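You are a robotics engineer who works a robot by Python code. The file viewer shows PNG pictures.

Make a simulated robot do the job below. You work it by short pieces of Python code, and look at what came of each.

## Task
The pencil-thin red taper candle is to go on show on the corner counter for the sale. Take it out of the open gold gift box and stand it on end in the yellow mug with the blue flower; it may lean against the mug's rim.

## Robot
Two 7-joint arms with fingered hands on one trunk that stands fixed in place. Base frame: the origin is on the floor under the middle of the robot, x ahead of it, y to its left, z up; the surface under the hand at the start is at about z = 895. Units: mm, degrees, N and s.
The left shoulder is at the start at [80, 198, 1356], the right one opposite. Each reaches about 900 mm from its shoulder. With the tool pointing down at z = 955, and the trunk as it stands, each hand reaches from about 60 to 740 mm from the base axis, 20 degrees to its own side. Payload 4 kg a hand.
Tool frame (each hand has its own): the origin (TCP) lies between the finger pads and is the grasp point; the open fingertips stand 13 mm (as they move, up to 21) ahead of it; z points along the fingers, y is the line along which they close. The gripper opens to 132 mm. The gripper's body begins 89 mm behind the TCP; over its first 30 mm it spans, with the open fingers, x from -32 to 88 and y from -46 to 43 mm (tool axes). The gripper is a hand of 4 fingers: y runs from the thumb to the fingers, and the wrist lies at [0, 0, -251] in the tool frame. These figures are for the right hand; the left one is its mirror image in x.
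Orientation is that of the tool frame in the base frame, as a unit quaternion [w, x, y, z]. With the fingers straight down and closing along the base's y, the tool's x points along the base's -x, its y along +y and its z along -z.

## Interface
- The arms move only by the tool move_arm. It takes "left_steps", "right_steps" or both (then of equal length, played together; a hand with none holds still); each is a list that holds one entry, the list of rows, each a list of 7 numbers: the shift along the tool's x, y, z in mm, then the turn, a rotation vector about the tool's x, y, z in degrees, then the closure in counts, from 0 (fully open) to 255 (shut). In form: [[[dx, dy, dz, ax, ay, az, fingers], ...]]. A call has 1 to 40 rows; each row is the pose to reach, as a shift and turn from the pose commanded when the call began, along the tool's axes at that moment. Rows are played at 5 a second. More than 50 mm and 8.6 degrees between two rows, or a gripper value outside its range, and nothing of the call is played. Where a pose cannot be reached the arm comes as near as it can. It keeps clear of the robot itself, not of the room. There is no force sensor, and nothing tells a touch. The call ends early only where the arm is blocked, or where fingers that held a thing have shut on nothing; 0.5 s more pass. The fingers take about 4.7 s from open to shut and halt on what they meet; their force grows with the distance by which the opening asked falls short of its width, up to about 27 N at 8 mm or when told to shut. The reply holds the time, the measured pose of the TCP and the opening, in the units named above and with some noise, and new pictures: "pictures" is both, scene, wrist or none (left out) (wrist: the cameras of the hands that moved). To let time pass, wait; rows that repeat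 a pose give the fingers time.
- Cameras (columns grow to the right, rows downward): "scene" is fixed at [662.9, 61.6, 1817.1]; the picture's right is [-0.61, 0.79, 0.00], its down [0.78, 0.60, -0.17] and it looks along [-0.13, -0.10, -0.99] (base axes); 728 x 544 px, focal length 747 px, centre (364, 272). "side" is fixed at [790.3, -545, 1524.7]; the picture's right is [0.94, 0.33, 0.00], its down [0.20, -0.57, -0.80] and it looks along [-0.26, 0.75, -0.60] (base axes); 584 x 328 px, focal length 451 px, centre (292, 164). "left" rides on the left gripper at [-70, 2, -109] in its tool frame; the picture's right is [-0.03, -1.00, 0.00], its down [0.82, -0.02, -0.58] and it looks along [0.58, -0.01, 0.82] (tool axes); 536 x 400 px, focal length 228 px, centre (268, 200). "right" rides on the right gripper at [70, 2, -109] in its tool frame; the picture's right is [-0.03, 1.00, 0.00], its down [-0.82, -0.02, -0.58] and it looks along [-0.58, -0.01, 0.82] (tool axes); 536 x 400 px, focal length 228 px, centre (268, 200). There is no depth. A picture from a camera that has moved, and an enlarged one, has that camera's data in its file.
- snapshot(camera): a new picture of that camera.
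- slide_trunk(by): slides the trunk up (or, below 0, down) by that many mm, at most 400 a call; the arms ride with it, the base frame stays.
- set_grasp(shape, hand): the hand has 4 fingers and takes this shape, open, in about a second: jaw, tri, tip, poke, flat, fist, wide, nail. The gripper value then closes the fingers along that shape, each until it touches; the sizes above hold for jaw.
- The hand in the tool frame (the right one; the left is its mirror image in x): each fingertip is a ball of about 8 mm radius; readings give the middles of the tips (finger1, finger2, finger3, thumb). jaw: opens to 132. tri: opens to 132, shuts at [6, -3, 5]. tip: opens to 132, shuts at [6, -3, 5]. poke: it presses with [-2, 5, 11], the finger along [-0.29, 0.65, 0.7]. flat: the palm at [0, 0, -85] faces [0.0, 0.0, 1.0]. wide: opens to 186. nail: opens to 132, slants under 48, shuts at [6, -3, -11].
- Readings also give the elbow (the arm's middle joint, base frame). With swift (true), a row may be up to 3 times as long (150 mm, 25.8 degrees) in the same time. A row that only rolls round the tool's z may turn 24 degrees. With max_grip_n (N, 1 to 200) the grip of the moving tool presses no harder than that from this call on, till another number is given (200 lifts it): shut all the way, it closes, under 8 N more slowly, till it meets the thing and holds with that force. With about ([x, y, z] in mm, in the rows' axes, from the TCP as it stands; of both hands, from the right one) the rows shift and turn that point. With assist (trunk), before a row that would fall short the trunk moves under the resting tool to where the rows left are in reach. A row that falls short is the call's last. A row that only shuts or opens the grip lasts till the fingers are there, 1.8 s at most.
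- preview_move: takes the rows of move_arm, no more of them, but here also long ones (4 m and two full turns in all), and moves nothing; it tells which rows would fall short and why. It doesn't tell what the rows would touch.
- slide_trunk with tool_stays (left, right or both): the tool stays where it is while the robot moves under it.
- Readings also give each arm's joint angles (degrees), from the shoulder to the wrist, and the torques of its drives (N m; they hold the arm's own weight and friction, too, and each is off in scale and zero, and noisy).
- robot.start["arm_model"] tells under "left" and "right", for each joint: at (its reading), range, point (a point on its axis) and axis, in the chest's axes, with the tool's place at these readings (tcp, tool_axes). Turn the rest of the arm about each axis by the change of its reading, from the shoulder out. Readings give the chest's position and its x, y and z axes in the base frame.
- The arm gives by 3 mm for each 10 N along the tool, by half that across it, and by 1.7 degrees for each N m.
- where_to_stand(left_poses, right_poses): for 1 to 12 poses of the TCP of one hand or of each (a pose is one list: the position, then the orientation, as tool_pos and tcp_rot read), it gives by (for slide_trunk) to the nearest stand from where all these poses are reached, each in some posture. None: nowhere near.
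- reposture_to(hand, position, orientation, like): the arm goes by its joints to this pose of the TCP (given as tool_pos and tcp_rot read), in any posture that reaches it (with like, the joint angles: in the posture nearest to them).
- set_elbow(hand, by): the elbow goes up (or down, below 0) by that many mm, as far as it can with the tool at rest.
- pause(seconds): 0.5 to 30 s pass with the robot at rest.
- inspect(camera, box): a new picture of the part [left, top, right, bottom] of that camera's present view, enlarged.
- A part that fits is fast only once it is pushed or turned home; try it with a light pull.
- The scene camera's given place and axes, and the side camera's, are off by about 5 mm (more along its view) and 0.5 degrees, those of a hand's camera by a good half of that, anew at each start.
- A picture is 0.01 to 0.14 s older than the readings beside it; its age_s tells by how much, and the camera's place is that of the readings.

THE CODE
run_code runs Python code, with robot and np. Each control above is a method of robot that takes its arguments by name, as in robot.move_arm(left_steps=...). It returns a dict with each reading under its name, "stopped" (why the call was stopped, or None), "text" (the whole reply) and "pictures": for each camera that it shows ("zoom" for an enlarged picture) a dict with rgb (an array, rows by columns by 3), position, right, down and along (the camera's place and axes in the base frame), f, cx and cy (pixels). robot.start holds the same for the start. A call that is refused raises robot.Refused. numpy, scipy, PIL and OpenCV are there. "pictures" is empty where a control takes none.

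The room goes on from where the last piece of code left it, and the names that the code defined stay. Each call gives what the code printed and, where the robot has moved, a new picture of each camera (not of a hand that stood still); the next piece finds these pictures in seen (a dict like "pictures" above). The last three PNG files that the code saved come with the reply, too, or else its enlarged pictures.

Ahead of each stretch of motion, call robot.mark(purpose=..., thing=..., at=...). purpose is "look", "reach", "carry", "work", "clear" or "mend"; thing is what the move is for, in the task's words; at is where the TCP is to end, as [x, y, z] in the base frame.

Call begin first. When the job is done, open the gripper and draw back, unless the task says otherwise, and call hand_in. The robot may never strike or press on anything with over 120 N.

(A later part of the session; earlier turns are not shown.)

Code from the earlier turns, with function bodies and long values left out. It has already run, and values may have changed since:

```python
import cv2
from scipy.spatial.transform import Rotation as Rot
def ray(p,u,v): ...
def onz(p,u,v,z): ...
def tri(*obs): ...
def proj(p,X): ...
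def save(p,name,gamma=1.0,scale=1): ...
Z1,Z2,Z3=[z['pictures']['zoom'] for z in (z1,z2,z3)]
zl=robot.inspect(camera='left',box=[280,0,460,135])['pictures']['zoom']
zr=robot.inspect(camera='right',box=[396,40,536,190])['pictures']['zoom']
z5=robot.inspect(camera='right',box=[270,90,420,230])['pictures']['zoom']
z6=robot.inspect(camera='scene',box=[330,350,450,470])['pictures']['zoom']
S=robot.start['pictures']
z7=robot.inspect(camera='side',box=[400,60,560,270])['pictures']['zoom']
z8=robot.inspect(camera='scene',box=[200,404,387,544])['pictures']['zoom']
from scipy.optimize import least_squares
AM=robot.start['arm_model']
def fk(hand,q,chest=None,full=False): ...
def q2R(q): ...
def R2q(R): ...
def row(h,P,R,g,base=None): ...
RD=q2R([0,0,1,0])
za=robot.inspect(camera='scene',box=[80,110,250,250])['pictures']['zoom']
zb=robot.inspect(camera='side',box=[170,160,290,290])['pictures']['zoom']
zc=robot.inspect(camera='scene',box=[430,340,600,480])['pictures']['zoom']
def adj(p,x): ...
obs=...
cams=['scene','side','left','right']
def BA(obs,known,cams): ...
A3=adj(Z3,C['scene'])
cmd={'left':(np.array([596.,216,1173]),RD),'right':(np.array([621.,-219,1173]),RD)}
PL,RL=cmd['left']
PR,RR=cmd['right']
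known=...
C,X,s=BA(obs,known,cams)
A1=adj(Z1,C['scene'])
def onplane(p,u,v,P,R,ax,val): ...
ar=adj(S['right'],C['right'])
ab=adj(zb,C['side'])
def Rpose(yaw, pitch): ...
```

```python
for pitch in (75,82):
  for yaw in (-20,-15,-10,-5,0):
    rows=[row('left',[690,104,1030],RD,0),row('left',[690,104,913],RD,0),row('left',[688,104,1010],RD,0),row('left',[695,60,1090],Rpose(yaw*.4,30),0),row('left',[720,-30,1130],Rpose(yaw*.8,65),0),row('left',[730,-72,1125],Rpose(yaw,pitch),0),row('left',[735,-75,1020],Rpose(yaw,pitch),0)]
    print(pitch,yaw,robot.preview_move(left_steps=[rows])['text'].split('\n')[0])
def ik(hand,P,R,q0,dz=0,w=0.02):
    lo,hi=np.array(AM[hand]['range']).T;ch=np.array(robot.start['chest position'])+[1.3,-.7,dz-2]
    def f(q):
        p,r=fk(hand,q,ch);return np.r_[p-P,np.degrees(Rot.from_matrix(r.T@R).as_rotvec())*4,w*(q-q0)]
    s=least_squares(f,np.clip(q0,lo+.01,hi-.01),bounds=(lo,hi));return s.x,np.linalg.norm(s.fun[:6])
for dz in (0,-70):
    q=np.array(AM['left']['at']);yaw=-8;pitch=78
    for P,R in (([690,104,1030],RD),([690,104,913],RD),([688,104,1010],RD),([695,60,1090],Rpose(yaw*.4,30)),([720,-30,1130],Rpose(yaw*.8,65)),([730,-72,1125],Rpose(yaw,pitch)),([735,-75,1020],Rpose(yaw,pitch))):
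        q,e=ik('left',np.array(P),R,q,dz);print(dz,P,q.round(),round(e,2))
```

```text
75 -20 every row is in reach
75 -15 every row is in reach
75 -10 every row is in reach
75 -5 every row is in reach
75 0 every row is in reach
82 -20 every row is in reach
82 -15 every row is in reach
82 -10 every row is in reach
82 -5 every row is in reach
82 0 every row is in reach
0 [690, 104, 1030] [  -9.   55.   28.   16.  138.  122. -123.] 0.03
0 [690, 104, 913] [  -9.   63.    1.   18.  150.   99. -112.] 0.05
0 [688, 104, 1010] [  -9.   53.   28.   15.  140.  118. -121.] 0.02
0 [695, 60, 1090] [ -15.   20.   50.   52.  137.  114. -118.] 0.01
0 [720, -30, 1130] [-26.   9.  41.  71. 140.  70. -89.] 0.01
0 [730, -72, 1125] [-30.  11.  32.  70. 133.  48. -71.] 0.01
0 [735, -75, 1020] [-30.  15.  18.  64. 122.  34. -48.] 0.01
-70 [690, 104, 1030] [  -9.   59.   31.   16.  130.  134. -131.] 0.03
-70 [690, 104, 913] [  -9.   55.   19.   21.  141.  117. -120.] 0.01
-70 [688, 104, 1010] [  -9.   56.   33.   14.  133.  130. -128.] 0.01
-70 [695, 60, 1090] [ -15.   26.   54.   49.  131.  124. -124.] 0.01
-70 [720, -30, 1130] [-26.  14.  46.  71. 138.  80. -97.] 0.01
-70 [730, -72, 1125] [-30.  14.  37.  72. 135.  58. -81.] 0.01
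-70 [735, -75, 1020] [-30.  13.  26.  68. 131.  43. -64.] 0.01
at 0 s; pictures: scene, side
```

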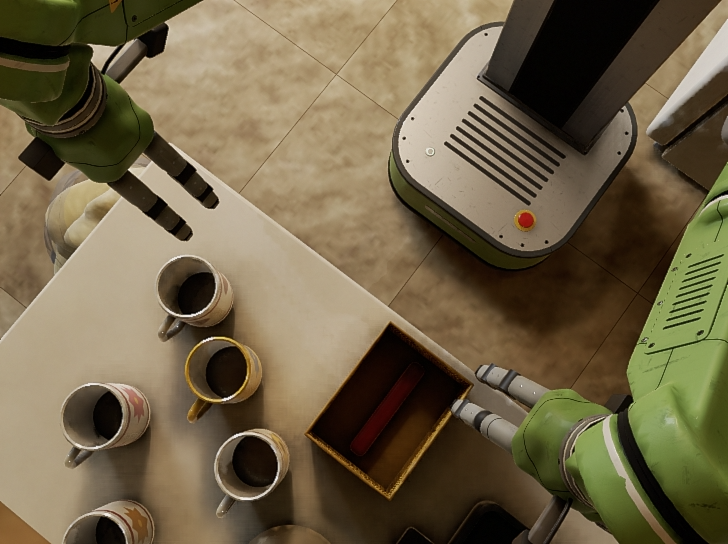

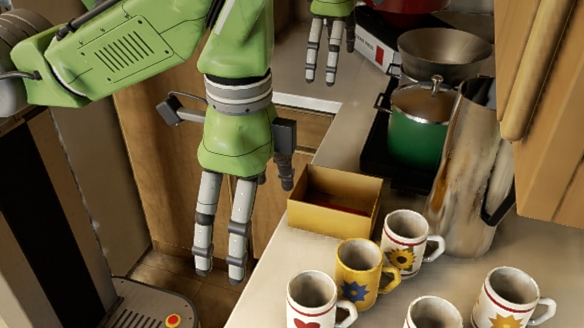

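```python
def smooth(t): return t*t*(3-2*t)
def show(r,h='left'):
    print(r['stopped'],r['t'],{k:r[k] for k in r if k.startswith(h)},r['chest position'])
def play(h,poses,**kw):
    rows=[row(h,P,R,g) for P,R,g in poses]
    r=robot.move_arm(**{h+'_steps':[rows]},**kw)
    cmd[h]=(np.array(poses[-1][0],float),poses[-1][1]);show(r,h);return r
robot.mark(purpose='reach',thing='red taper candle',at=[689,104,918])
r=robot.slide_trunk(by=-60);show(r)
for h in cmd: cmd[h]=(cmd[h][0]+[0,0,-60],cmd[h][1])
print(robot.preview_move(left_steps=[[[0,0,0,0,0,0,0]]])['text'])
P0=cmd['left'][0];P1=np.array([688,104,1005.]);N=17
poses=[]
for i in range(1,N+1):
    t=i/N;s_=smooth(t);sxy=smooth(min(1,t*1.12))
    P=np.r_[P0[:2]+(P1[:2]-P0[:2])*sxy,P0[2]+(P1[2]-P0[2])*s_**1.3]
    poses.append((P,Rpose(0.6*s_,0),182*t))
r=play('left',poses)
```

```text
None 1.3 {'left_tool_pos': [598.2, 217.1, 1112.5], 'left_tcp_rot': [-0.001, 0.0, 1.0, 0.0], 'left_width': 131.8, 'left_shape': 'jaw', 'left_fingertips': [[-18.9, 74.6, 5.2], [17.8, 74.0, 4.4], [17.7, -74.3, 5.5], [-17.7, -74.2, 5.2]], 'left_joint angles': [2.0, 31.6, 82.4, 3.4, 108.6, 160.9, -163.4], 'left_joint torques': [-0.1, 19.05, 11.52, 5.86, -0.11, 0.1, -0.11], 'left_elbow': [306.2, 207.2, 1258.5]} [3.5, 0.2, 1299.8]
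every row is in reach
left fingertips at the last pose, as now bent (base frame): [[614.0, 290.0, 1108.0], [578.0, 290.0, 1108.0], [578.0, 142.0, 1108.0], [614.0, 142.0, 1108.0]]
None 6.0 {'left_tool_pos': [688.1, 105.0, 1006.3], 'left_tcp_rot': [0.0, -0.004, 1.0, 0.0], 'left_width': 36.9, 'left_shape': 'jaw', 'left_fingertips': [[-18.2, 27.0, 4.9], [17.9, 27.3, 5.1], [18.6, -26.8, 5.4], [-17.1, -26.7, 4.5]], 'left_joint angles': [-8.8, 54.3, 24.9, 27.8, 128.9, 136.0, -131.8], 'left_joint torques': [-0.37, 21.95, 12.71, 5.95, -0.15, 0.12, -0.13], 'left_elbow': [381.9, 153.6, 1206.0], "left joints allow a turn about the tool's z of": [50.0, -310.0]} [5.7, 0.3, 1298.5]
at 6 s; pictures: scene, right, left, side
```

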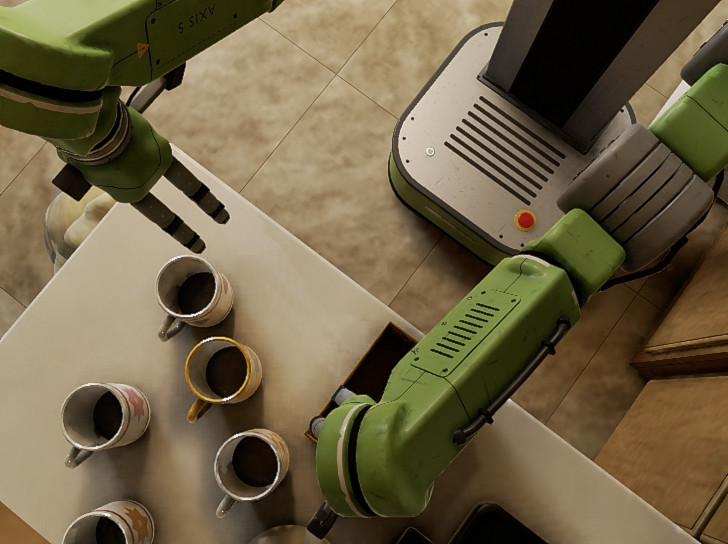

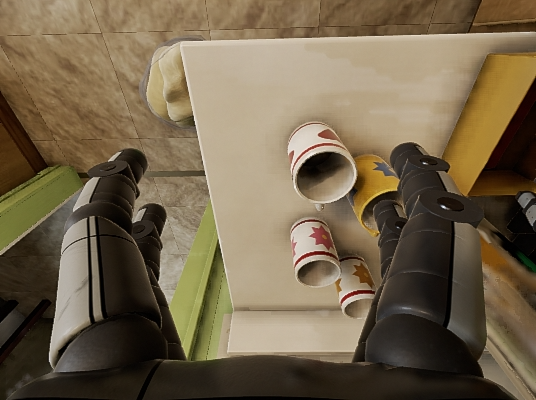

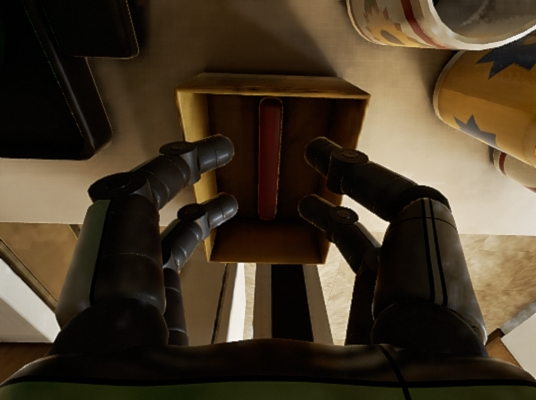

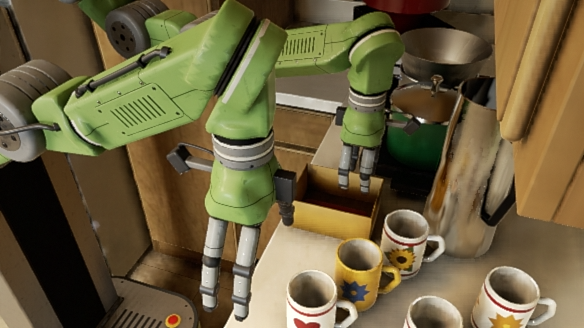

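```python
L1=seen['left']
zd=robot.inspect(camera='left',box=[140,65,408,275])['pictures']['zoom']
ze=robot.inspect(camera='side',box=[285,120,435,240])['pictures']['zoom']
save(zd,'a.png',0.5,2);save(ze,'b.png',0.7,2);save(L1,'c.png',0.5,2)
print({a:b for a,b in zd.items() if a!='rgb'},L1['position'])
```

```text
{'position': array([ 757.7,  105.5, 1114.4]), 'right': array([ 0.0344, -0.9994,  0.    ]), 'down': array([-0.8155, -0.028 ,  0.578 ]), 'along': array([-0.5776, -0.0199, -0.816 ]), 'f': 434.4, 'cx': 256.6, 'cy': 257.1, 'age_s': 0.026} [ 757.7  105.5 1114.4]
at 6 s; pictures: a.png, b.png, c.png
```

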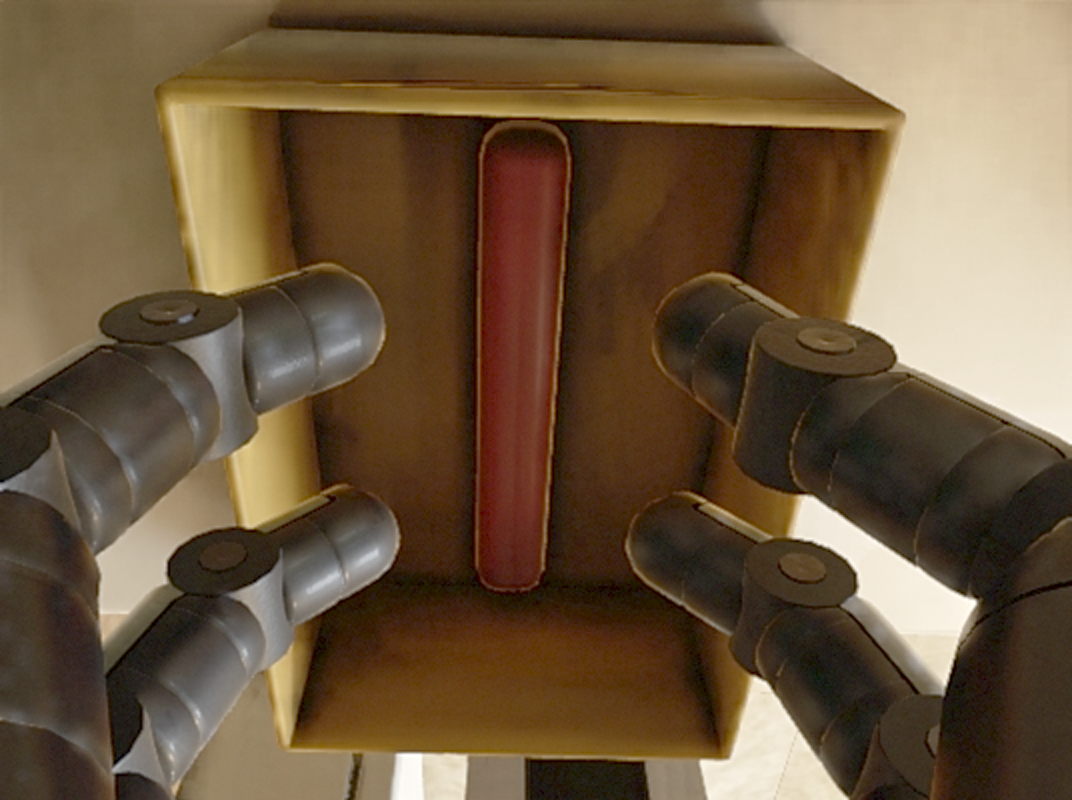

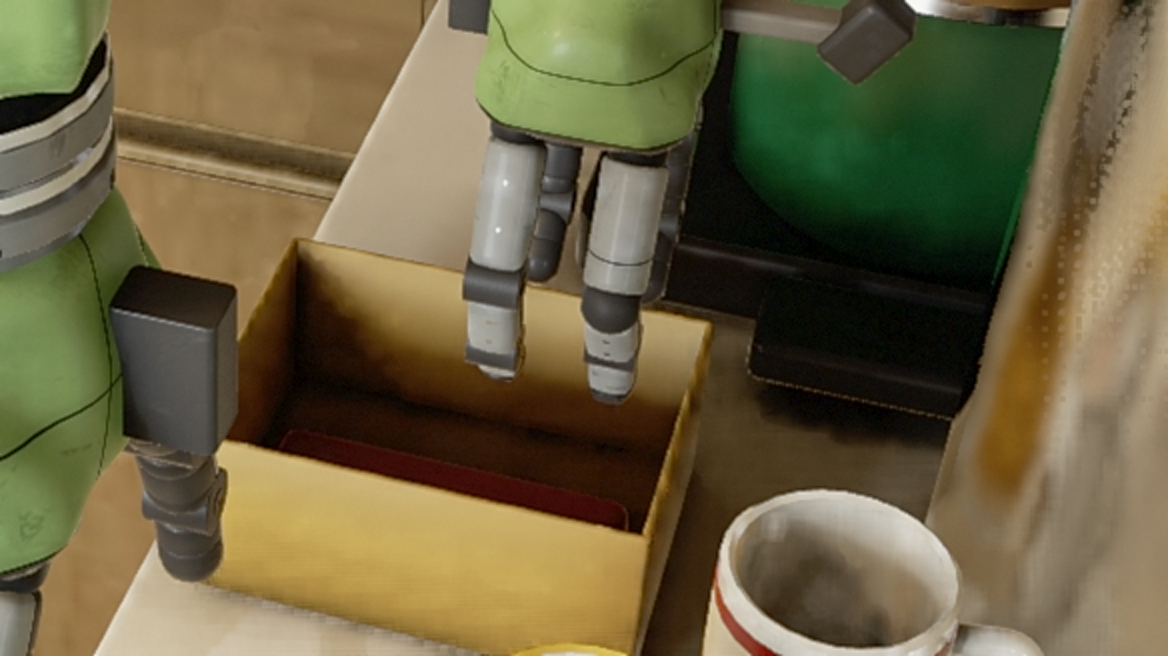

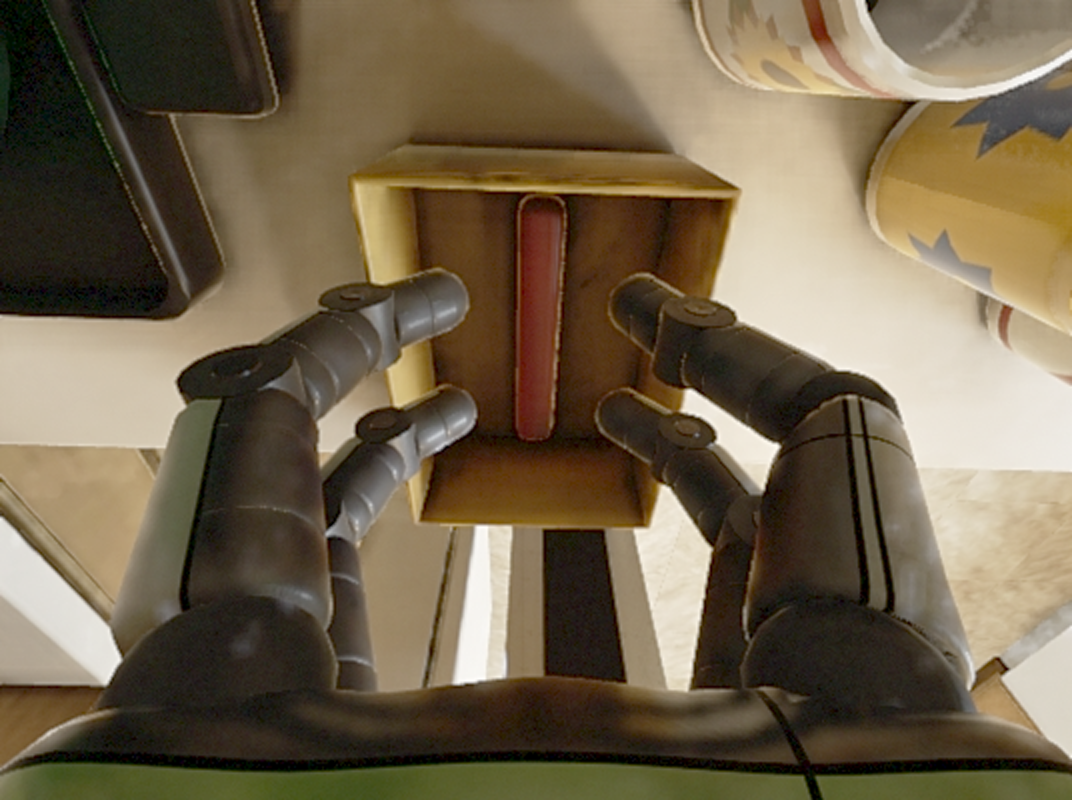

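```python
P1c,R1c=cmd['left']
# nominal hand camera in the tool frame
LT={'position':np.array([-70,1.5,-109.]),**{k:RD.T@S['left'][k] for k in ('right','down','along')}}
print({k:(R1c.T@L1[k]).round(4) for k in ('right','down','along')},LT)
def handcam(p,P,R,x=np.zeros(6)):
    t=adj(LT,x);q=dict(p);q['position']=P+R@t['position']
    for k in ('right','down','along'): q[k]=R@t[k]
    return q
poses_={0:(PL,RL),1:(P1c,R1c)}
obs2=[o for o in obs if o[0]!='left']
hobs=[(0,zl,'nr',337,370),(0,zl,'nl',82,366),(0,zl,'ifnr',283,326),(0,zl,'cn',188,300),
 (1,zd,'nr',731/2,759/2),(1,zd,'nl',279/2,751/2),(1,zd,'fl',155/2,88/2),(1,zd,'fr',908/2,114/2),(1,zd,'bfl',268/2,27/2),(1,zd,'bfr',787/2,44/2)]
tips=[(zd,[-18,27,5],328/2,322/2),(zd,[-18,-27,5],710/2,330/2),(zd,[18,27,5],350/2,535/2),(zd,[18,-27,5],675/2,542/2)]
obs2+=[('scene',Z1,'ifnr',362,52),('side',ze,'lth1',609/2,385/2)]
hobs=[h for h in hobs if h[2]!='cn']
known['lth1']=P1c+R1c@[-18,-27,5]
def BA2(obs,hobs,tips,known,poses_):
    cams=['scene','side','right','left']
    names=sorted({o[2] for o in obs+hobs})
    def init(n):
        if n in known: return known[n]
        if n in X: return X[n]
        if n[0]=='b': return np.r_[X[n[1:]][:2],895]
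        return tri(*([(o[1],o[3],o[4]) for o in obs if o[2]==n]+[(handcam(o[1],*poses_[o[0]]),o[3],o[4]) for o in hobs if o[2]==n]))[0]
    X0=np.array([init(n) for n in names]);nP=len(poses_)
    def res(x):
        c=x[:24].reshape(-1,6);dp=x[24:24+6*nP].reshape(-1,6);Y=dict(zip(names,x[24+6*nP:].reshape(-1,3)));r=[]
        for cam,p,n,u,v in obs:
            q=adj(p,c[cams.index(cam)]);d=np.linalg.norm(Y[n]-q['position']);r+=list((proj(q,Y[n])-[u,v])*d/p['f'])
        for k,p,n,u,v in hobs:
            P,R=poses_[k];q=handcam(p,P+dp[k,:3],Rot.from_rotvec(np.radians(dp[k,3:])).as_matrix()@R,c[3]);d=np.linalg.norm(Y[n]-q['position']);r+=list((proj(q,Y[n])-[u,v])*d/p['f']/.7)
        for p,T,u,v in tips:
            q=handcam(p,np.zeros(3),np.eye(3),c[3]);r+=list((proj(q,T)-[u,v])*130/p['f']/.7)
        for i,cam in enumerate(cams):
            s=1 if cam in('scene','side') else .6
            r+=list(c[i,:3]/(4*s))+list(c[i,3:]/(.4*s))
        r+=list((dp/[.8,.8,.8,.15,.15,.15]).ravel())
        for n in known: r+=list((Y[n]-known[n])/1.2)
        zs=[Y[n][2] for n in('nr','nl','fl','fr')];r+=list((zs-np.mean(zs))/.3)
        zs=[Y[n][2] for n in('bnr','bfl','bfr')];r+=list((zs-np.mean(zs))/.3);r.append((np.mean(zs)-895)/3)
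        for n in('nr','fl','fr'): r+=list((Y['b'+n][:2]-Y[n][:2])/.5)
        return np.array(r)
    s=least_squares(res,np.r_[np.zeros(24+6*nP),X0.ravel()])
    return dict(zip(cams,s.x[:24].reshape(-1,6))),s.x[24:24+6*nP].reshape(-1,6),dict(zip(names,s.x[24+6*nP:].reshape(-1,3))),s
C2,dp,X2,s=BA2(obs2,hobs,tips,known,poses_)
print(s.cost,np.abs(s.fun).max(),dp.round(2))
for k in C2: print(k,C2[k].round(2))
for k in ('bnr','bfl','ifnr','nr','nl','fl','fr','mug','heart','sun'): print(k,X2[k].round(1))
hd=handcam(zd,P1c+dp[1,:3],Rot.from_rotvec(np.radians(dp[1,3:])).as_matrix()@R1c,C2['left']);A1=adj(Z1,C2['scene'])
zt=X2['fl'][2]
print('inner far',onz(hd,175/2,103/2,zt),onz(hd,888/2,130/2,zt))
for z in (905,909,913):
    print(z,'hand',onz(hd,526/2,121/2,z).round(1),onz(hd,511/2,592/2,z+4).round(1),'scene',onz(A1,270,391,z).round(1),onz(A1,446,147,z).round(1),'w',np.linalg.norm(onz(hd,481/2,200/2,z)-onz(hd,567/2,202/2,z)).round(1))
ht=handcam(L1,np.zeros(3),np.eye(3),C2['left'])
print('PIP',onplane(ht,238/2,368/2,np.zeros(3),np.eye(3),0,-29.5),'edge',onplane(ht,178/2,381/2,np.zeros(3),np.eye(3),0,-28.5),'DIP',onplane(ht,354/2,296/2,np.zeros(3),np.eye(3),0,-28.5))
ae=adj(ze,C2['side'])
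o,d=ray(ae,450/2,466/2);print('candle top silhouette at y',[(o+d*(y-o[1])/d[1]).round(1) for y in (104+6.5,)])
```

```text
{'right': array([-0.0239, -0.9997,  0.    ]), 'down': array([ 0.8157, -0.0195, -0.578 ]), 'along': array([ 0.5778, -0.0139,  0.816 ])} {'position': array([ -70. ,    1.5, -109. ]), 'right': array([-2.390e-02, -9.997e-01,  5.000e-04]), 'down': array([ 0.8145, -0.0197, -0.5798]), 'along': array([ 0.5796, -0.0135,  0.8148])}
25.351244485062683 1.4826615784341497 [[ 0.74 -0.03 -0.33  0.02 -0.06 -0.01]
 [-0.88  0.49  0.43  0.01  0.1  -0.01]]
scene [-5.26  4.82  0.89  0.43  0.03 -0.18]
side [-1.43 -4.12  4.72 -0.11  0.22 -0.03]
right [-1.75 -0.52  0.75 -0.21  0.18  0.31]
left [ 2.22  0.33 -0.31 -0.08  0.11  0.07]
bnr [570.1  44.1 895.8]
bfl [728.7 161.4 895.7]
ifnr [573.8  46.6 903.8]
nr [570.5  43.8 966. ]
nl [570.2 162.4 966.2]
fl [728.6 161.8 966.4]
fr [728.7  44.6 966.3]
mug [729.2 -71.7 996.7]
heart [ 678.7 -156.9  993.2]
sun [789.1  18.7 996.3]
inner far [726.31364326 159.44406509 966.36330095] [726.11968672  46.61581512 966.36330095]
905 hand [713.3 103.2 905. ] [577.9 102.3 909. ] scene [715.2 104.7 905. ] [583.3 102.6 905. ] w 20.3
909 hand [714.1 103.3 909. ] [581.3 102.4 913. ] scene [715.  104.6 909. ] [583.6 102.4 909. ] w 19.9
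913 hand [714.9 103.3 913. ] [584.8 102.5 917. ] scene [714.7 104.4 913. ] [584.  102.2 913. ] w 19.5
PIP [-29.5         47.47899883 -48.70788673] edge [-28.5         55.60321696 -51.17249229] DIP [-28.5         39.82509308 -17.57321045]
candle top silhouette at y [array([647.6, 110.5, 917.1])]
at 6 s; pictures: none, as the robot has not moved
```

```python
zf=robot.inspect(camera='scene',box=[285,370,395,460])['pictures']['zoom']
zg=robot.inspect(camera='left',box=[70,125,230,245])['pictures']['zoom']
zh=robot.inspect(camera='side',box=[295,180,385,230])['pictures']['zoom']
save(zf,'a.png',0.6);save(zg,'b.png',0.45,2);save(zh,'c.png',0.5,2)
def redmask(p):
    a=cv2.GaussianBlur(p['rgb'],(0,0),1).astype(float)+2
    return (a[...,0]/a[...,1]),a
for nm,p,pts in (('zl',zl,[(r_,slice(150,300)) for r_ in (40,150,260)]),('zr',zr,[(r_,slice(330,480)) for r_ in (100,180,260)])):
    for r_,sl in pts[1:2]:
        print(nm,r_,[(u,*p['rgb'][r_,u].tolist()) for u in (range(190,256,2) if nm=='zl' else range(396,420,1))])
```

```text
zl 150 [(190, 4, 2, 0), (192, 11, 2, 0), (194, 25, 6, 1), (196, 25, 7, 2), (198, 16, 2, 0), (200, 19, 2, 0), (202, 28, 5, 2), (204, 34, 3, 1), (206, 43, 4, 2), (208, 50, 5, 3), (210, 56, 5, 3), (212, 62, 7, 3), (214, 70, 11, 6), (216, 76, 14, 9), (218, 78, 15, 9), (220, 79, 16, 11), (222, 78, 16, 9), (224, 79, 16, 9), (226, 77, 15, 10), (228, 76, 15, 9), (230, 78, 16, 10), (232, 81, 16, 13), (234, 81, 18, 15), (236, 77, 16, 14), (238, 65, 5, 2), (240, 67, 19, 13), (242, 21, 1, 0), (244, 18, 5, 1), (246, 21, 6, 0), (248, 29, 10, 2), (250, 33, 12, 1), (252, 38, 15, 3), (254, 38, 13, 1)]
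zr 180 [(396, 58, 3, 2), (397, 58, 3, 2), (398, 57, 3, 2), (399, 57, 4, 3), (400, 57, 4, 3), (401, 57, 5, 4), (402, 56, 5, 3), (403, 53, 4, 2), (404, 49, 3, 0), (405, 46, 4, 0), (406, 60, 22, 9), (407, 49, 17, 2), (408, 35, 9, 0), (409, 36, 13, 1), (410, 37, 14, 2), (411, 37, 13, 0), (412, 41, 16, 0), (413, 49, 22, 1), (414, 58, 29, 5), (415, 64, 33, 6), (416, 66, 35, 5), (417, 68, 36, 4), (418, 70, 38, 5), (419, 71, 38, 6)]
at 6 s; pictures: a.png, b.png, c.png
```

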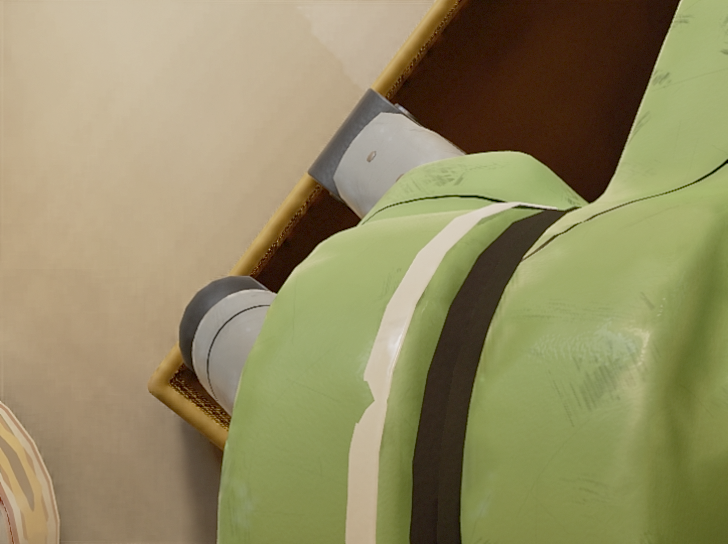

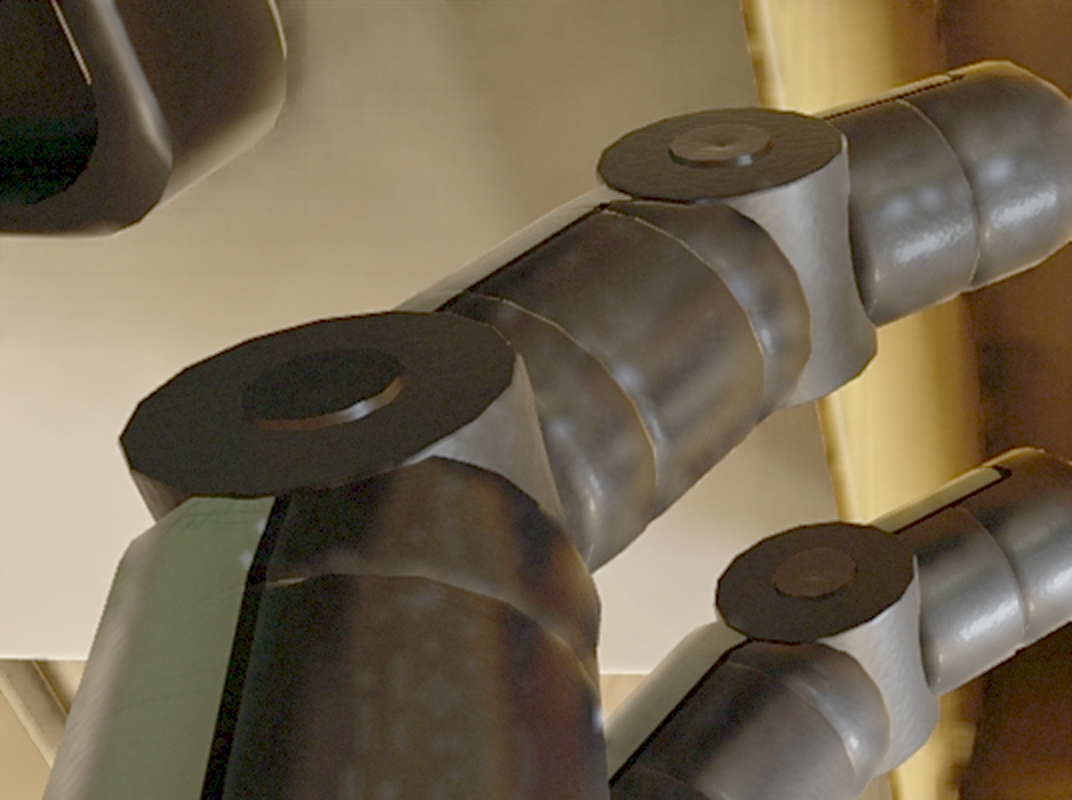

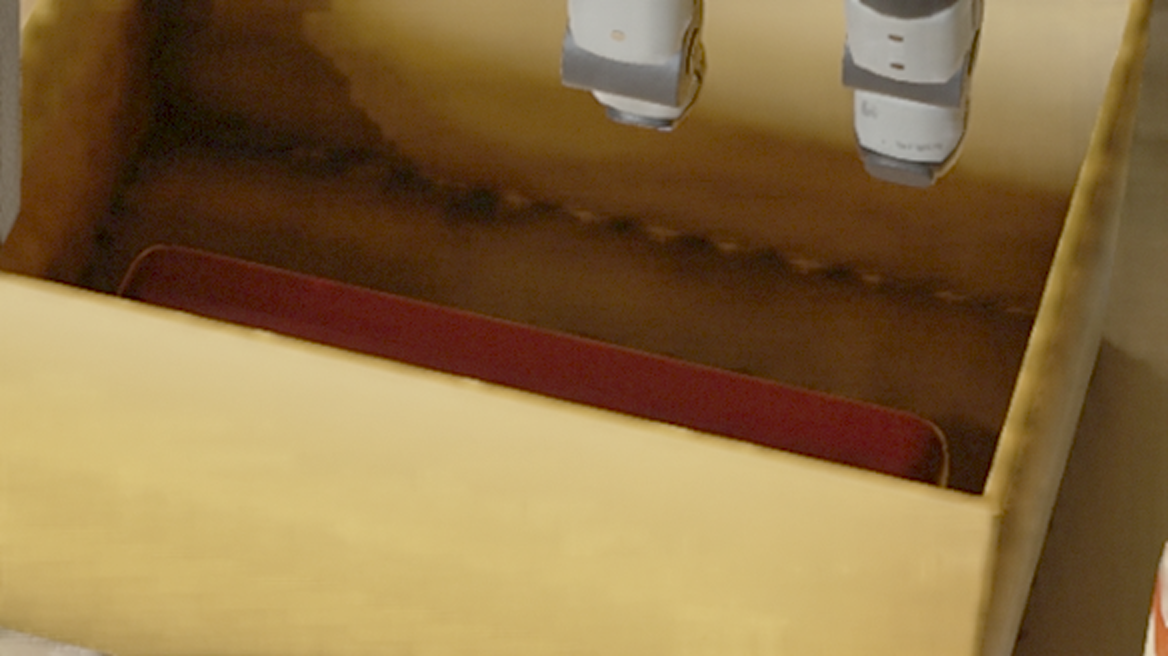

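```python
af=adj(zf,C2['scene'])
print('knuckle edge',onz(af,371,88,1054).round(1),onz(af,306,172,1054).round(1),'thumb',onz(af,192,301,1054).round(1),onz(af,205,388,1060).round(1))
hg=handcam(zg,np.zeros(3),np.eye(3),C2['left'])
for xx in (-26.5,-27.5,-28.5): print(xx,[onplane(hg,u/2,v/2,np.zeros(3),np.eye(3),0,xx).round(1) for u,v in ((120,440),(515,355))])
Rk=lambda k:(poses_[k][0]+dp[k,:3],Rot.from_rotvec(np.radians(dp[k,3:])).as_matrix()@poses_[k][1])
h0=handcam(zl,*Rk(0),C2['left']);a6=adj(z6,C2['scene']);ah=adj(zh,C2['side']);arr=adj(zr,C2['right'])
sil=[(h0,195.5,150),(h0,240.5,150),(arr,406.5,180),(ah,100,126),(ah,250,161),(ah,440,202),
(hd,240,100),(hd,284,101),(hd,237.5,270),(hd,273.5,271),(a6,440,82),(a6,505,131),(a6,200,405),(a6,266,453)]
def res(x):
    a=np.array([584,x[0],x[2]]);b=np.array([715,x[1],x[2]]);ax=(b-a)/np.linalg.norm(b-a);r=[]
    for p,u,v in sil:
        o,d=ray(p,u,v);n=np.cross(d,ax);r.append(abs((o-a)@n)/np.linalg.norm(n)-x[3])
    return r
s=least_squares(res,[102,104,909,9.5]);print(s.x.round(1),s.fun.round(1))
o,d=ray(ah,330,117);print('floor at far wall',o+d*(159.6-o[1])/d[1])
print('floor from hand',[ (lambda o,d,y:(o+d*(y-o[1])/d[1]).round(1))(*ray(hd,u/2,v/2),y) for u,v,y in ((286,180,159.5),(762,190,46.6))])
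o,d=ray(arr,440,220);print('floor right cam',o+d*(159.6-o[1])/d[1])
```

```text
knuckle edge [ 660.5   45.5 1054. ] [ 678.    45.4 1054. ] thumb [ 706.2   43.3 1054. ] [ 715.6   53.8 1060. ]
-26.5 [array([-26.5,  58.6, -48.5]), array([-26.5,  43.6, -39.8])]
-27.5 [array([-27.5,  57.2, -50. ]), array([-27.5,  42.5, -41.5])]
-28.5 [array([-28.5,  55.8, -51.5]), array([-28.5,  41.5, -43.2])]
[102.8 103.2 911.3  10.3] [-0.9 -0.1  0.1 -0.1 -0.5  0.1 -0.3 -0.2  0.3  0.2  0.2  0.6 -0.   0.5]
floor at far wall [658.034646   159.6        899.00925368]
floor from hand [array([697.6, 159.5, 900.9]), array([699.5,  46.6, 902.4])]
floor right cam [669.98601441 159.6        900.53858608]
at 6 s; pictures: none, as the robot has not moved
```

```python
robot.mark(purpose='reach',thing='red taper candle',at=[689.5,103.7,916])
P0=cmd['left'][0];P1=np.array([689.5,103.7,916.]);N=11
poses=[]
for i in range(1,N+1):
    t=i/N;s_=smooth(t);e=min(1,t*2.2)
    poses.append((np.r_[P0[:2]+(P1[:2]-P0[:2])*e,P0[2]+(P1[2]-P0[2])*s_],Rpose(0.6-0.2*e,0),182+(206-182)*e))
r=play('left',poses,max_grip_n=14)
zi=robot.inspect(camera='left',box=[140,65,408,275])['pictures']['zoom']
zj=robot.inspect(camera='side',box=[285,130,405,240])['pictures']['zoom']
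zk=robot.inspect(camera='scene',box=[285,370,395,460])['pictures']['zoom']
save(zi,'a.png',0.45,2);save(zj,'b.png',0.6,2);save(zk,'c.png',0.6)
```

```text
None 8.7 {'left_tool_pos': [692.7, 104.1, 916.5], 'left_tcp_rot': [0.0, -0.004, 1.0, 0.001], 'left_width': 25.0, 'left_shape': 'jaw', 'left_fingertips': [[-18.4, 20.0, 5.1], [17.8, 20.6, 5.2], [17.3, -19.2, 5.3], [-17.8, -19.3, 5.4]], 'left_joint angles': [-8.8, 55.5, 11.1, 30.2, 139.6, 119.0, -121.0], 'left_joint torques': [-0.53, 21.67, 11.88, 5.27, 0.15, 0.24, -0.17], 'left_elbow': [382.5, 153.6, 1172.1], "left joints allow a turn about the tool's z of": [50.0, -290.0]} [5.6, 0.3, 1298.5]
at 9 s; pictures: scene, left, side, a.png, b.png, c.png
```

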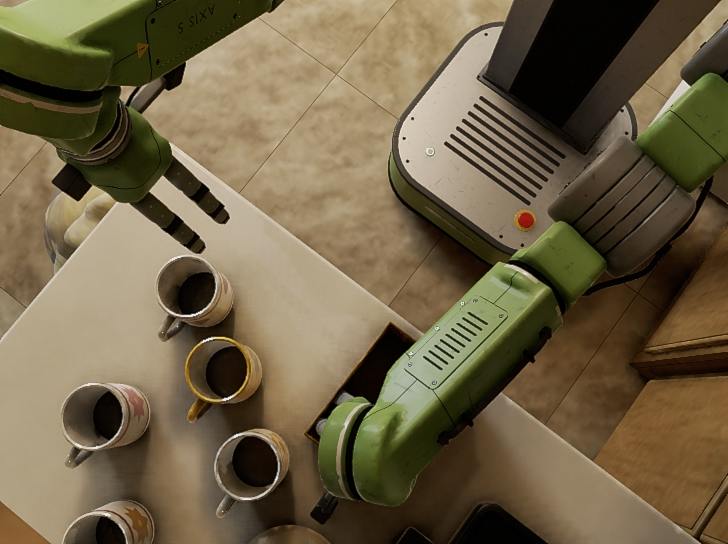

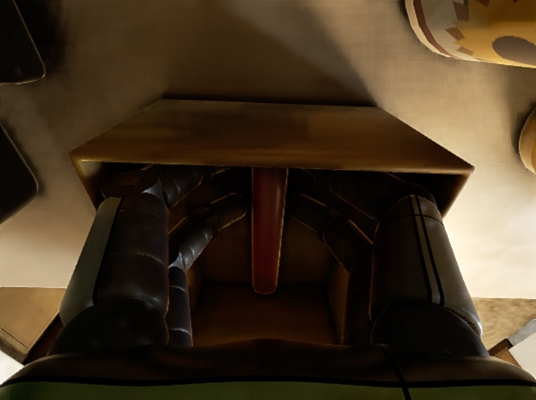

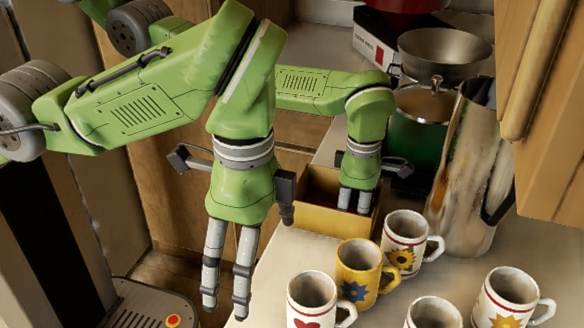

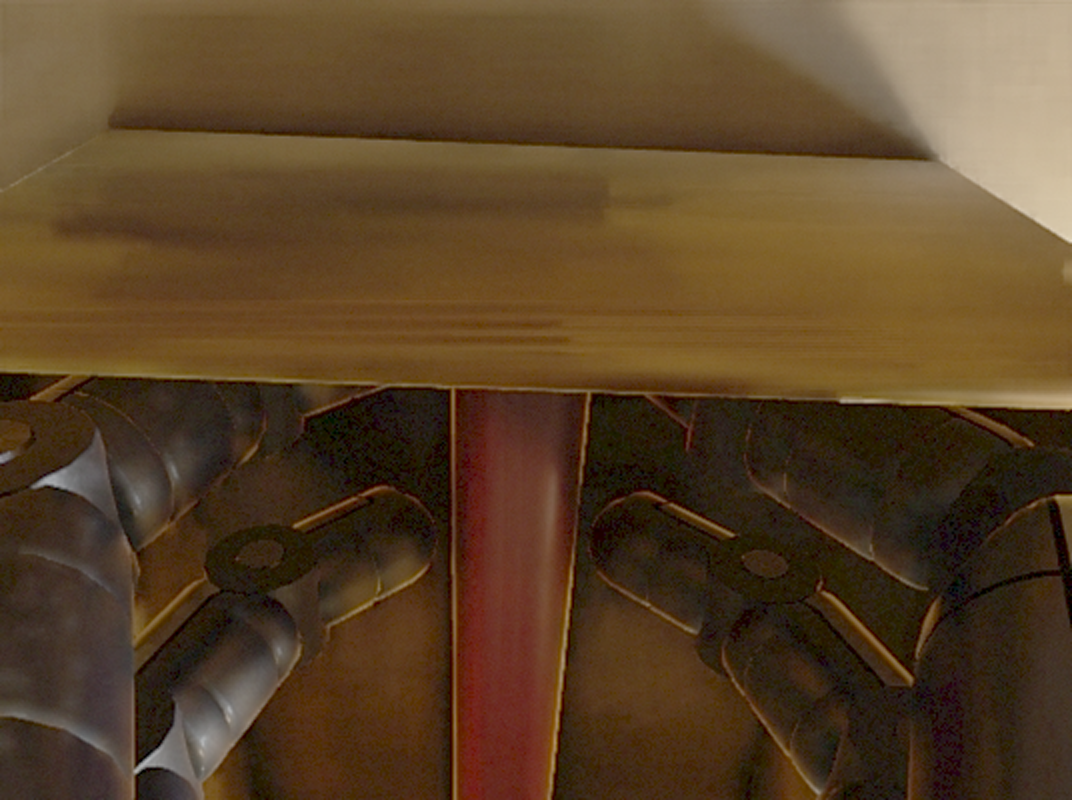

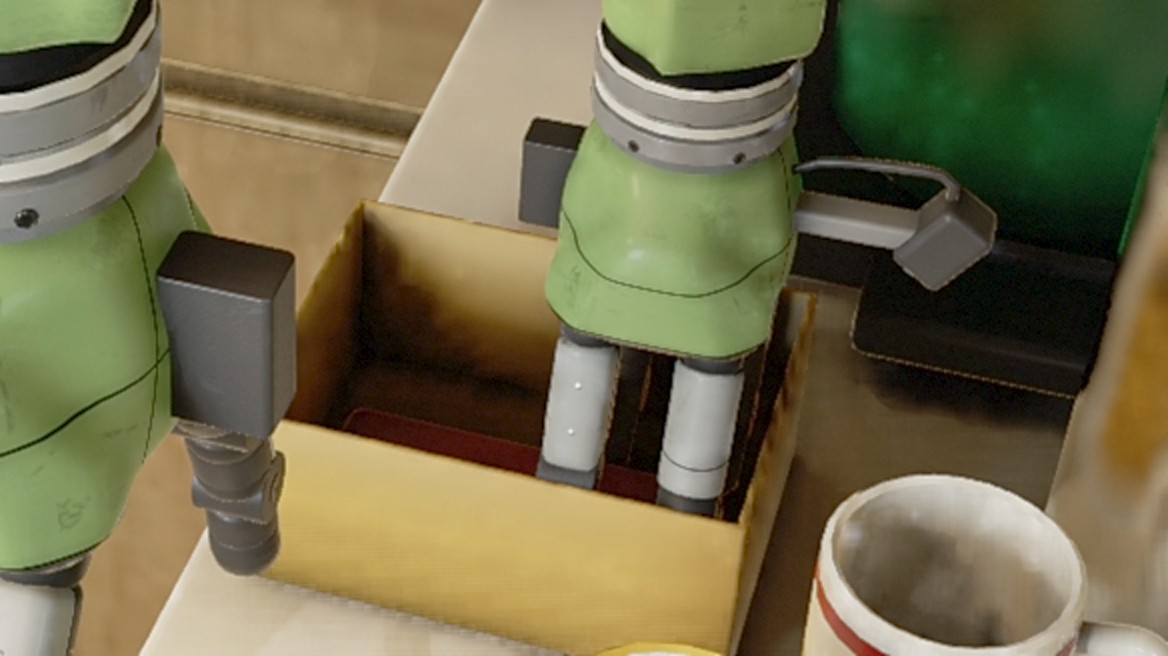

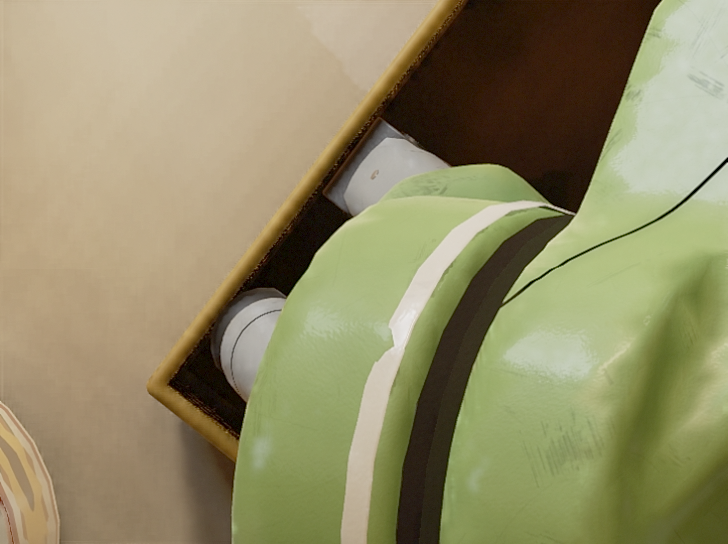

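```python
ak=adj(zk,C2['scene'])
a,b=onz(ak,381,118,965),onz(ak,326,192,965);print('inner knuckle x',(a+b)/2,'-> tcp',(a+b)[0]/2+18)
L2=seen['left'];ht=handcam(L2,np.zeros(3),np.eye(3),C2['left'])
print('free end in tool',onplane(ht,264,294,np.zeros(3),np.eye(3),2,-2.5))
hh=handcam(L2,*cmd['left'],C2['left']);print('far rim',onz(hh,70,152,966.3),onz(hh,475,168,966.3),'bottom',onz(hh,163,98,895.7),onz(hh,381,107,895.7))
```

```text
inner knuckle x [672.57590956  48.04413046 965.        ] -> tcp 690.5759095626292
free end in tool [102.80173219   1.41907054  -2.5       ]
far rim [729.74847618 160.13658548 966.3       ] [728.31569749  45.52835246 966.3       ] bottom [729.34116467 161.04973    895.7       ] [728.32239109  44.30311908 895.7       ]
at 9 s; pictures: none, as the robot has not moved
```

```python
r=play('left',[(*cmd['left'],255)],max_grip_n=14)
zi=robot.inspect(camera='left',box=[170,150,370,300])['pictures']['zoom']
save(zi,'a.png',0.45,2)
```

```text
None 9.7 {'left_tool_pos': [689.7, 103.0, 916.7], 'left_tcp_rot': [-0.001, -0.004, 1.0, 0.001], 'left_width': 17.4, 'left_shape': 'jaw', 'left_fingertips': [[-18.2, 15.6, 4.8], [17.4, 15.6, 5.5], [18.5, -14.9, 5.0], [-17.7, -15.8, 4.6]], 'left_joint angles': [-8.8, 55.5, 11.1, 30.1, 139.6, 119.0, -121.0], 'left_joint torques': [-0.07, 22.18, 12.96, 6.24, -0.11, 0.17, -0.13], 'left_elbow': [382.5, 153.6, 1172.1], "left joints allow a turn about the tool's z of": [50.0, -290.0]} [5.9, 0.3, 1298.4]
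at 10 s; pictures: scene, left, side, a.png
```

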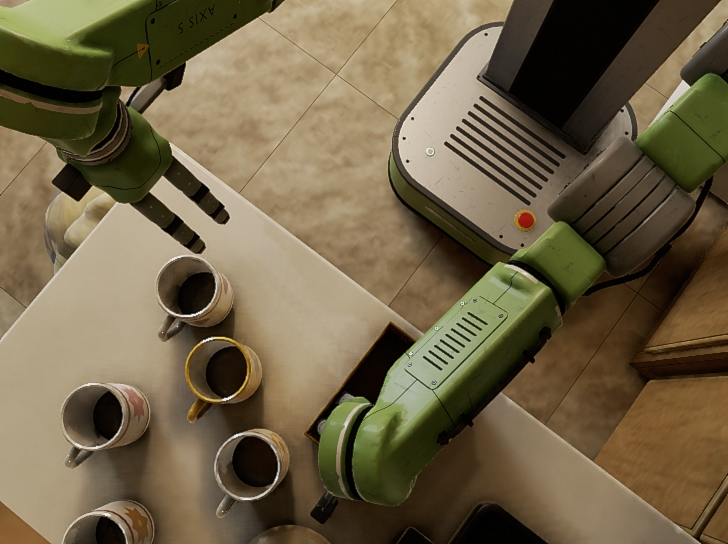

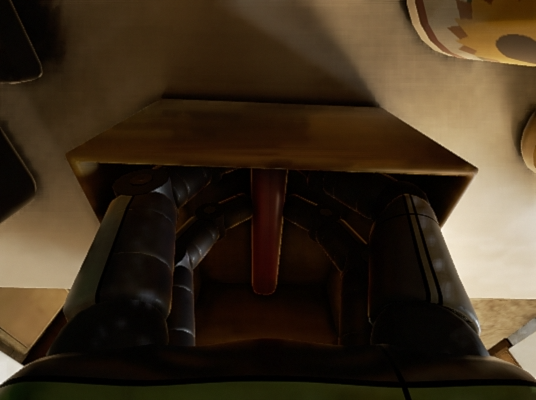

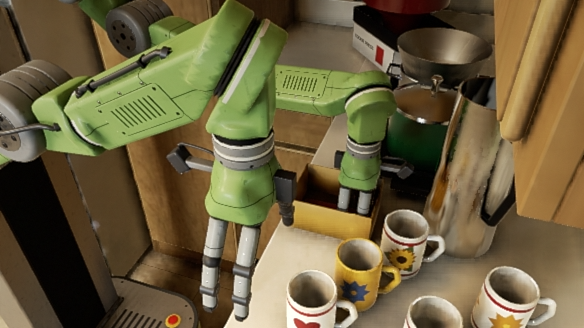

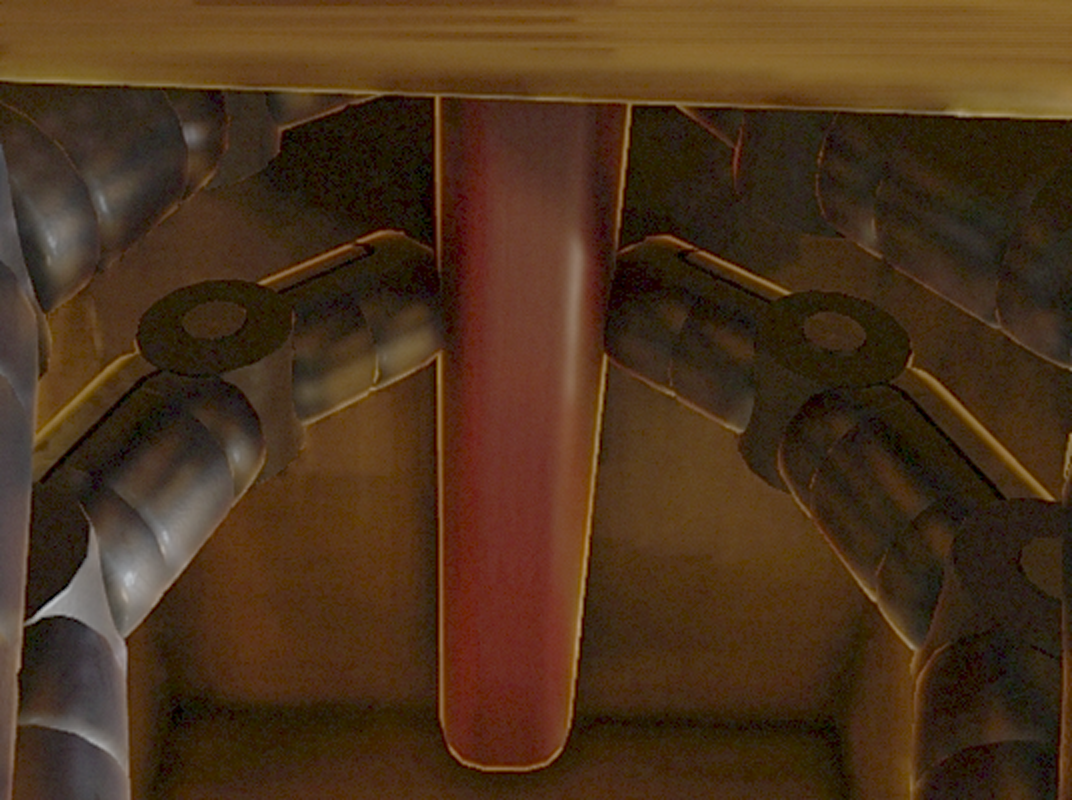

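```python
from scipy.interpolate import PchipInterpolator as PC
YAW,PITCH=-16,80
MUG=np.array([729.2,-71.7,996.7]);dirv=np.array([np.cos(np.radians(YAW)),np.sin(np.radians(YAW)),0])
Et=np.array([106,0,5.]);RF=Rpose(YAW,PITCH)
Ppre=MUG+[0,0,18]-9*dirv-RF@Et;print(Ppre)
P0=cmd['left'][0];N=25
zf_=PC([-1,0,2,4,6,9,13,18,25,26],[916,916,930,962,1000,1048,1095,1122,Ppre[2],Ppre[2]])
carry=[]
for i in range(1,N+1):
    a=smooth(np.clip((i-5.5)/(N-6.5),0,1));b=smooth(np.clip((i-6)/(N-6),0,1))
    P=np.r_[P0[:2]+(Ppre[:2]-P0[:2])*b,zf_(i)];R=Rpose(0.4+(YAW-0.4)*a,PITCH*a)
    carry.append((P,R,255));print(i,P.round(),'end',(P+R@Et).round(),'cam',(P+R@[-95,0,-115]).round())
Pfin=Ppre+[0,0,-98]
print(robot.preview_move(left_steps=[[row('left',*p) for p in carry+[(Pfin,RF,255)]]])['text'])
print(np.abs(seen['scene']['rgb'][315:440,295:325].astype(int)-S['scene']['rgb'][315:440,295:325]).mean())
```

```text
[ 733.50901711  -72.93559077 1119.95786271]
1 [690. 104. 921.] end [584. 103. 916.] cam [ 784.  104. 1036.]
2 [690. 104. 930.] end [584. 103. 925.] cam [ 784.  104. 1045.]
3 [690. 104. 944.] end [584. 103. 939.] cam [ 784.  104. 1059.]
4 [690. 104. 962.] end [584. 103. 957.] cam [ 784.  104. 1077.]
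5 [690. 104. 981.] end [584. 103. 976.] cam [ 784.  104. 1096.]
6 [ 690.  104. 1000.] end [584. 103. 995.] cam [ 784.  104. 1115.]
7 [ 690.  102. 1017.] end [ 584.  102. 1009.] cam [ 782.  102. 1135.]
8 [ 691.   98. 1033.] end [ 585.   99. 1021.] cam [ 778.   98. 1155.]
9 [ 692.   92. 1048.] end [ 588.   94. 1029.] cam [ 772.   90. 1174.]
10 [ 695.   84. 1062.] end [ 592.   87. 1035.] cam [ 764.   81. 1194.]
11 [ 697.   73. 1075.] end [ 597.   79. 1039.] cam [ 754.   70. 1212.]
12 [ 700.   62. 1086.] end [ 604.   69. 1040.] cam [ 743.   59. 1229.]
13 [ 703.   49. 1095.] end [ 613.   58. 1040.] cam [ 731.   47. 1242.]
14 [ 706.   36. 1103.] end [ 623.   46. 1038.] cam [ 718.   35. 1251.]
15 [ 710.   22. 1110.] end [ 635.   33. 1036.] cam [ 704.   23. 1259.]
16 [ 713.    8. 1116.] end [ 647.   19. 1034.] cam [ 691.   12. 1264.]
17 [ 717.   -5. 1120.] end [ 660.    5. 1031.] cam [ 679.    2. 1265.]
18 [ 720.  -19. 1122.] end [ 673.   -9. 1028.] cam [ 669.   -8. 1262.]
19 [ 723.  -31. 1122.] end [ 685.  -22. 1023.] cam [ 659.  -16. 1256.]
20 [ 726.  -43. 1122.] end [ 696.  -35. 1020.] cam [ 652.  -24. 1250.]
21 [ 728.  -53. 1121.] end [ 706.  -47. 1018.] cam [ 646.  -31. 1244.]
22 [ 731.  -61. 1121.] end [ 713.  -56. 1016.] cam [ 642.  -37. 1239.]
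23 [ 732.  -67. 1120.] end [ 718.  -63. 1015.] cam [ 640.  -41. 1235.]
24 [ 733.  -72. 1120.] end [ 720.  -68. 1015.] cam [ 640.  -45. 1234.]
25 [ 734.  -73. 1120.] end [ 721.  -69. 1015.] cam [ 641.  -46. 1233.]
every row is in reach
left fingertips at the last pose, as now bent (base frame): [[746.0, -61.0, 1039.0], [740.0, -59.0, 1004.0], [732.0, -88.0, 1004.0], [737.0, -91.0, 1039.0]]
9.840622222222223
at 10 s; pictures: scene, side
```

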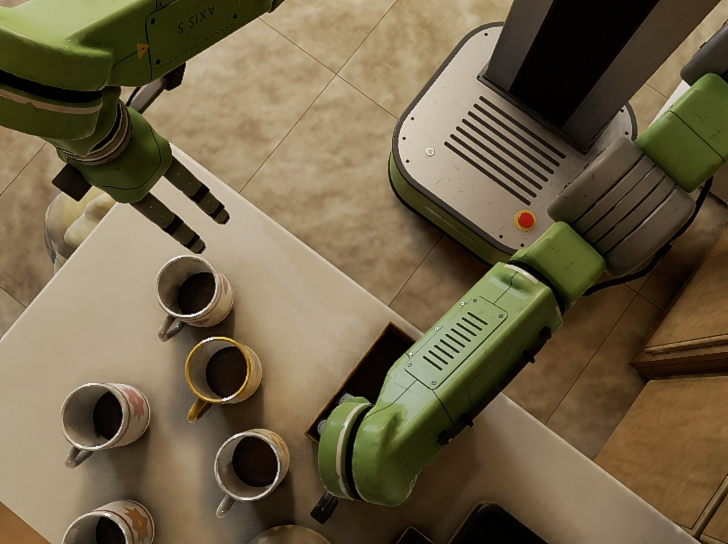

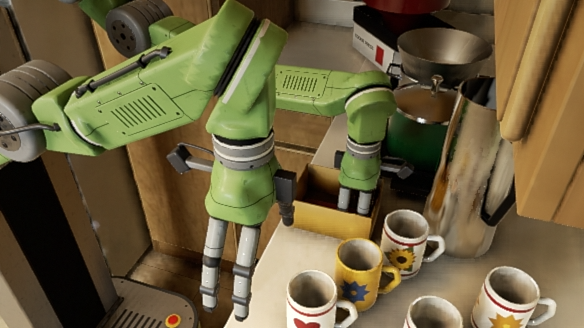

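```python
robot.mark(purpose='carry',thing='red taper candle',at=[float(v) for v in Pfin.round(1)])
r=play('left',carry)
zm=robot.inspect(camera='side',box=[300,170,420,320])['pictures']['zoom']
zn=robot.inspect(camera='scene',box=[150,310,290,450])['pictures']['zoom']
zo=robot.inspect(camera='left',box=[130,110,410,380])['pictures']['zoom']
save(zm,'a.png',0.7,2);save(zn,'b.png',0.6);save(zo,'c.png',0.6,2)
```

```text
None 15.0 {'left_tool_pos': [732.5, -74.4, 1120.6], 'left_tcp_rot': [0.636, 0.108, 0.759, -0.089], 'left_width': 17.3, 'left_shape': 'jaw', 'left_fingertips': [[-18.2, 15.6, 4.8], [17.4, 15.6, 5.5], [18.5, -14.9, 5.0], [-17.7, -15.8, 4.6]], 'left_joint angles': [-26.2, 15.4, 25.2, 81.7, 152.0, 50.3, -90.7], 'left_joint torques': [-0.41, 16.39, 12.19, 6.84, -0.34, -0.79, -0.06], 'left_elbow': [242.1, 119.2, 1033.1], "left joints allow a turn about the tool's z of": [80.0, -260.0]} [4.7, -0.7, 1299.2]
at 15 s; pictures: scene, left, side, a.png, b.png, c.png
```

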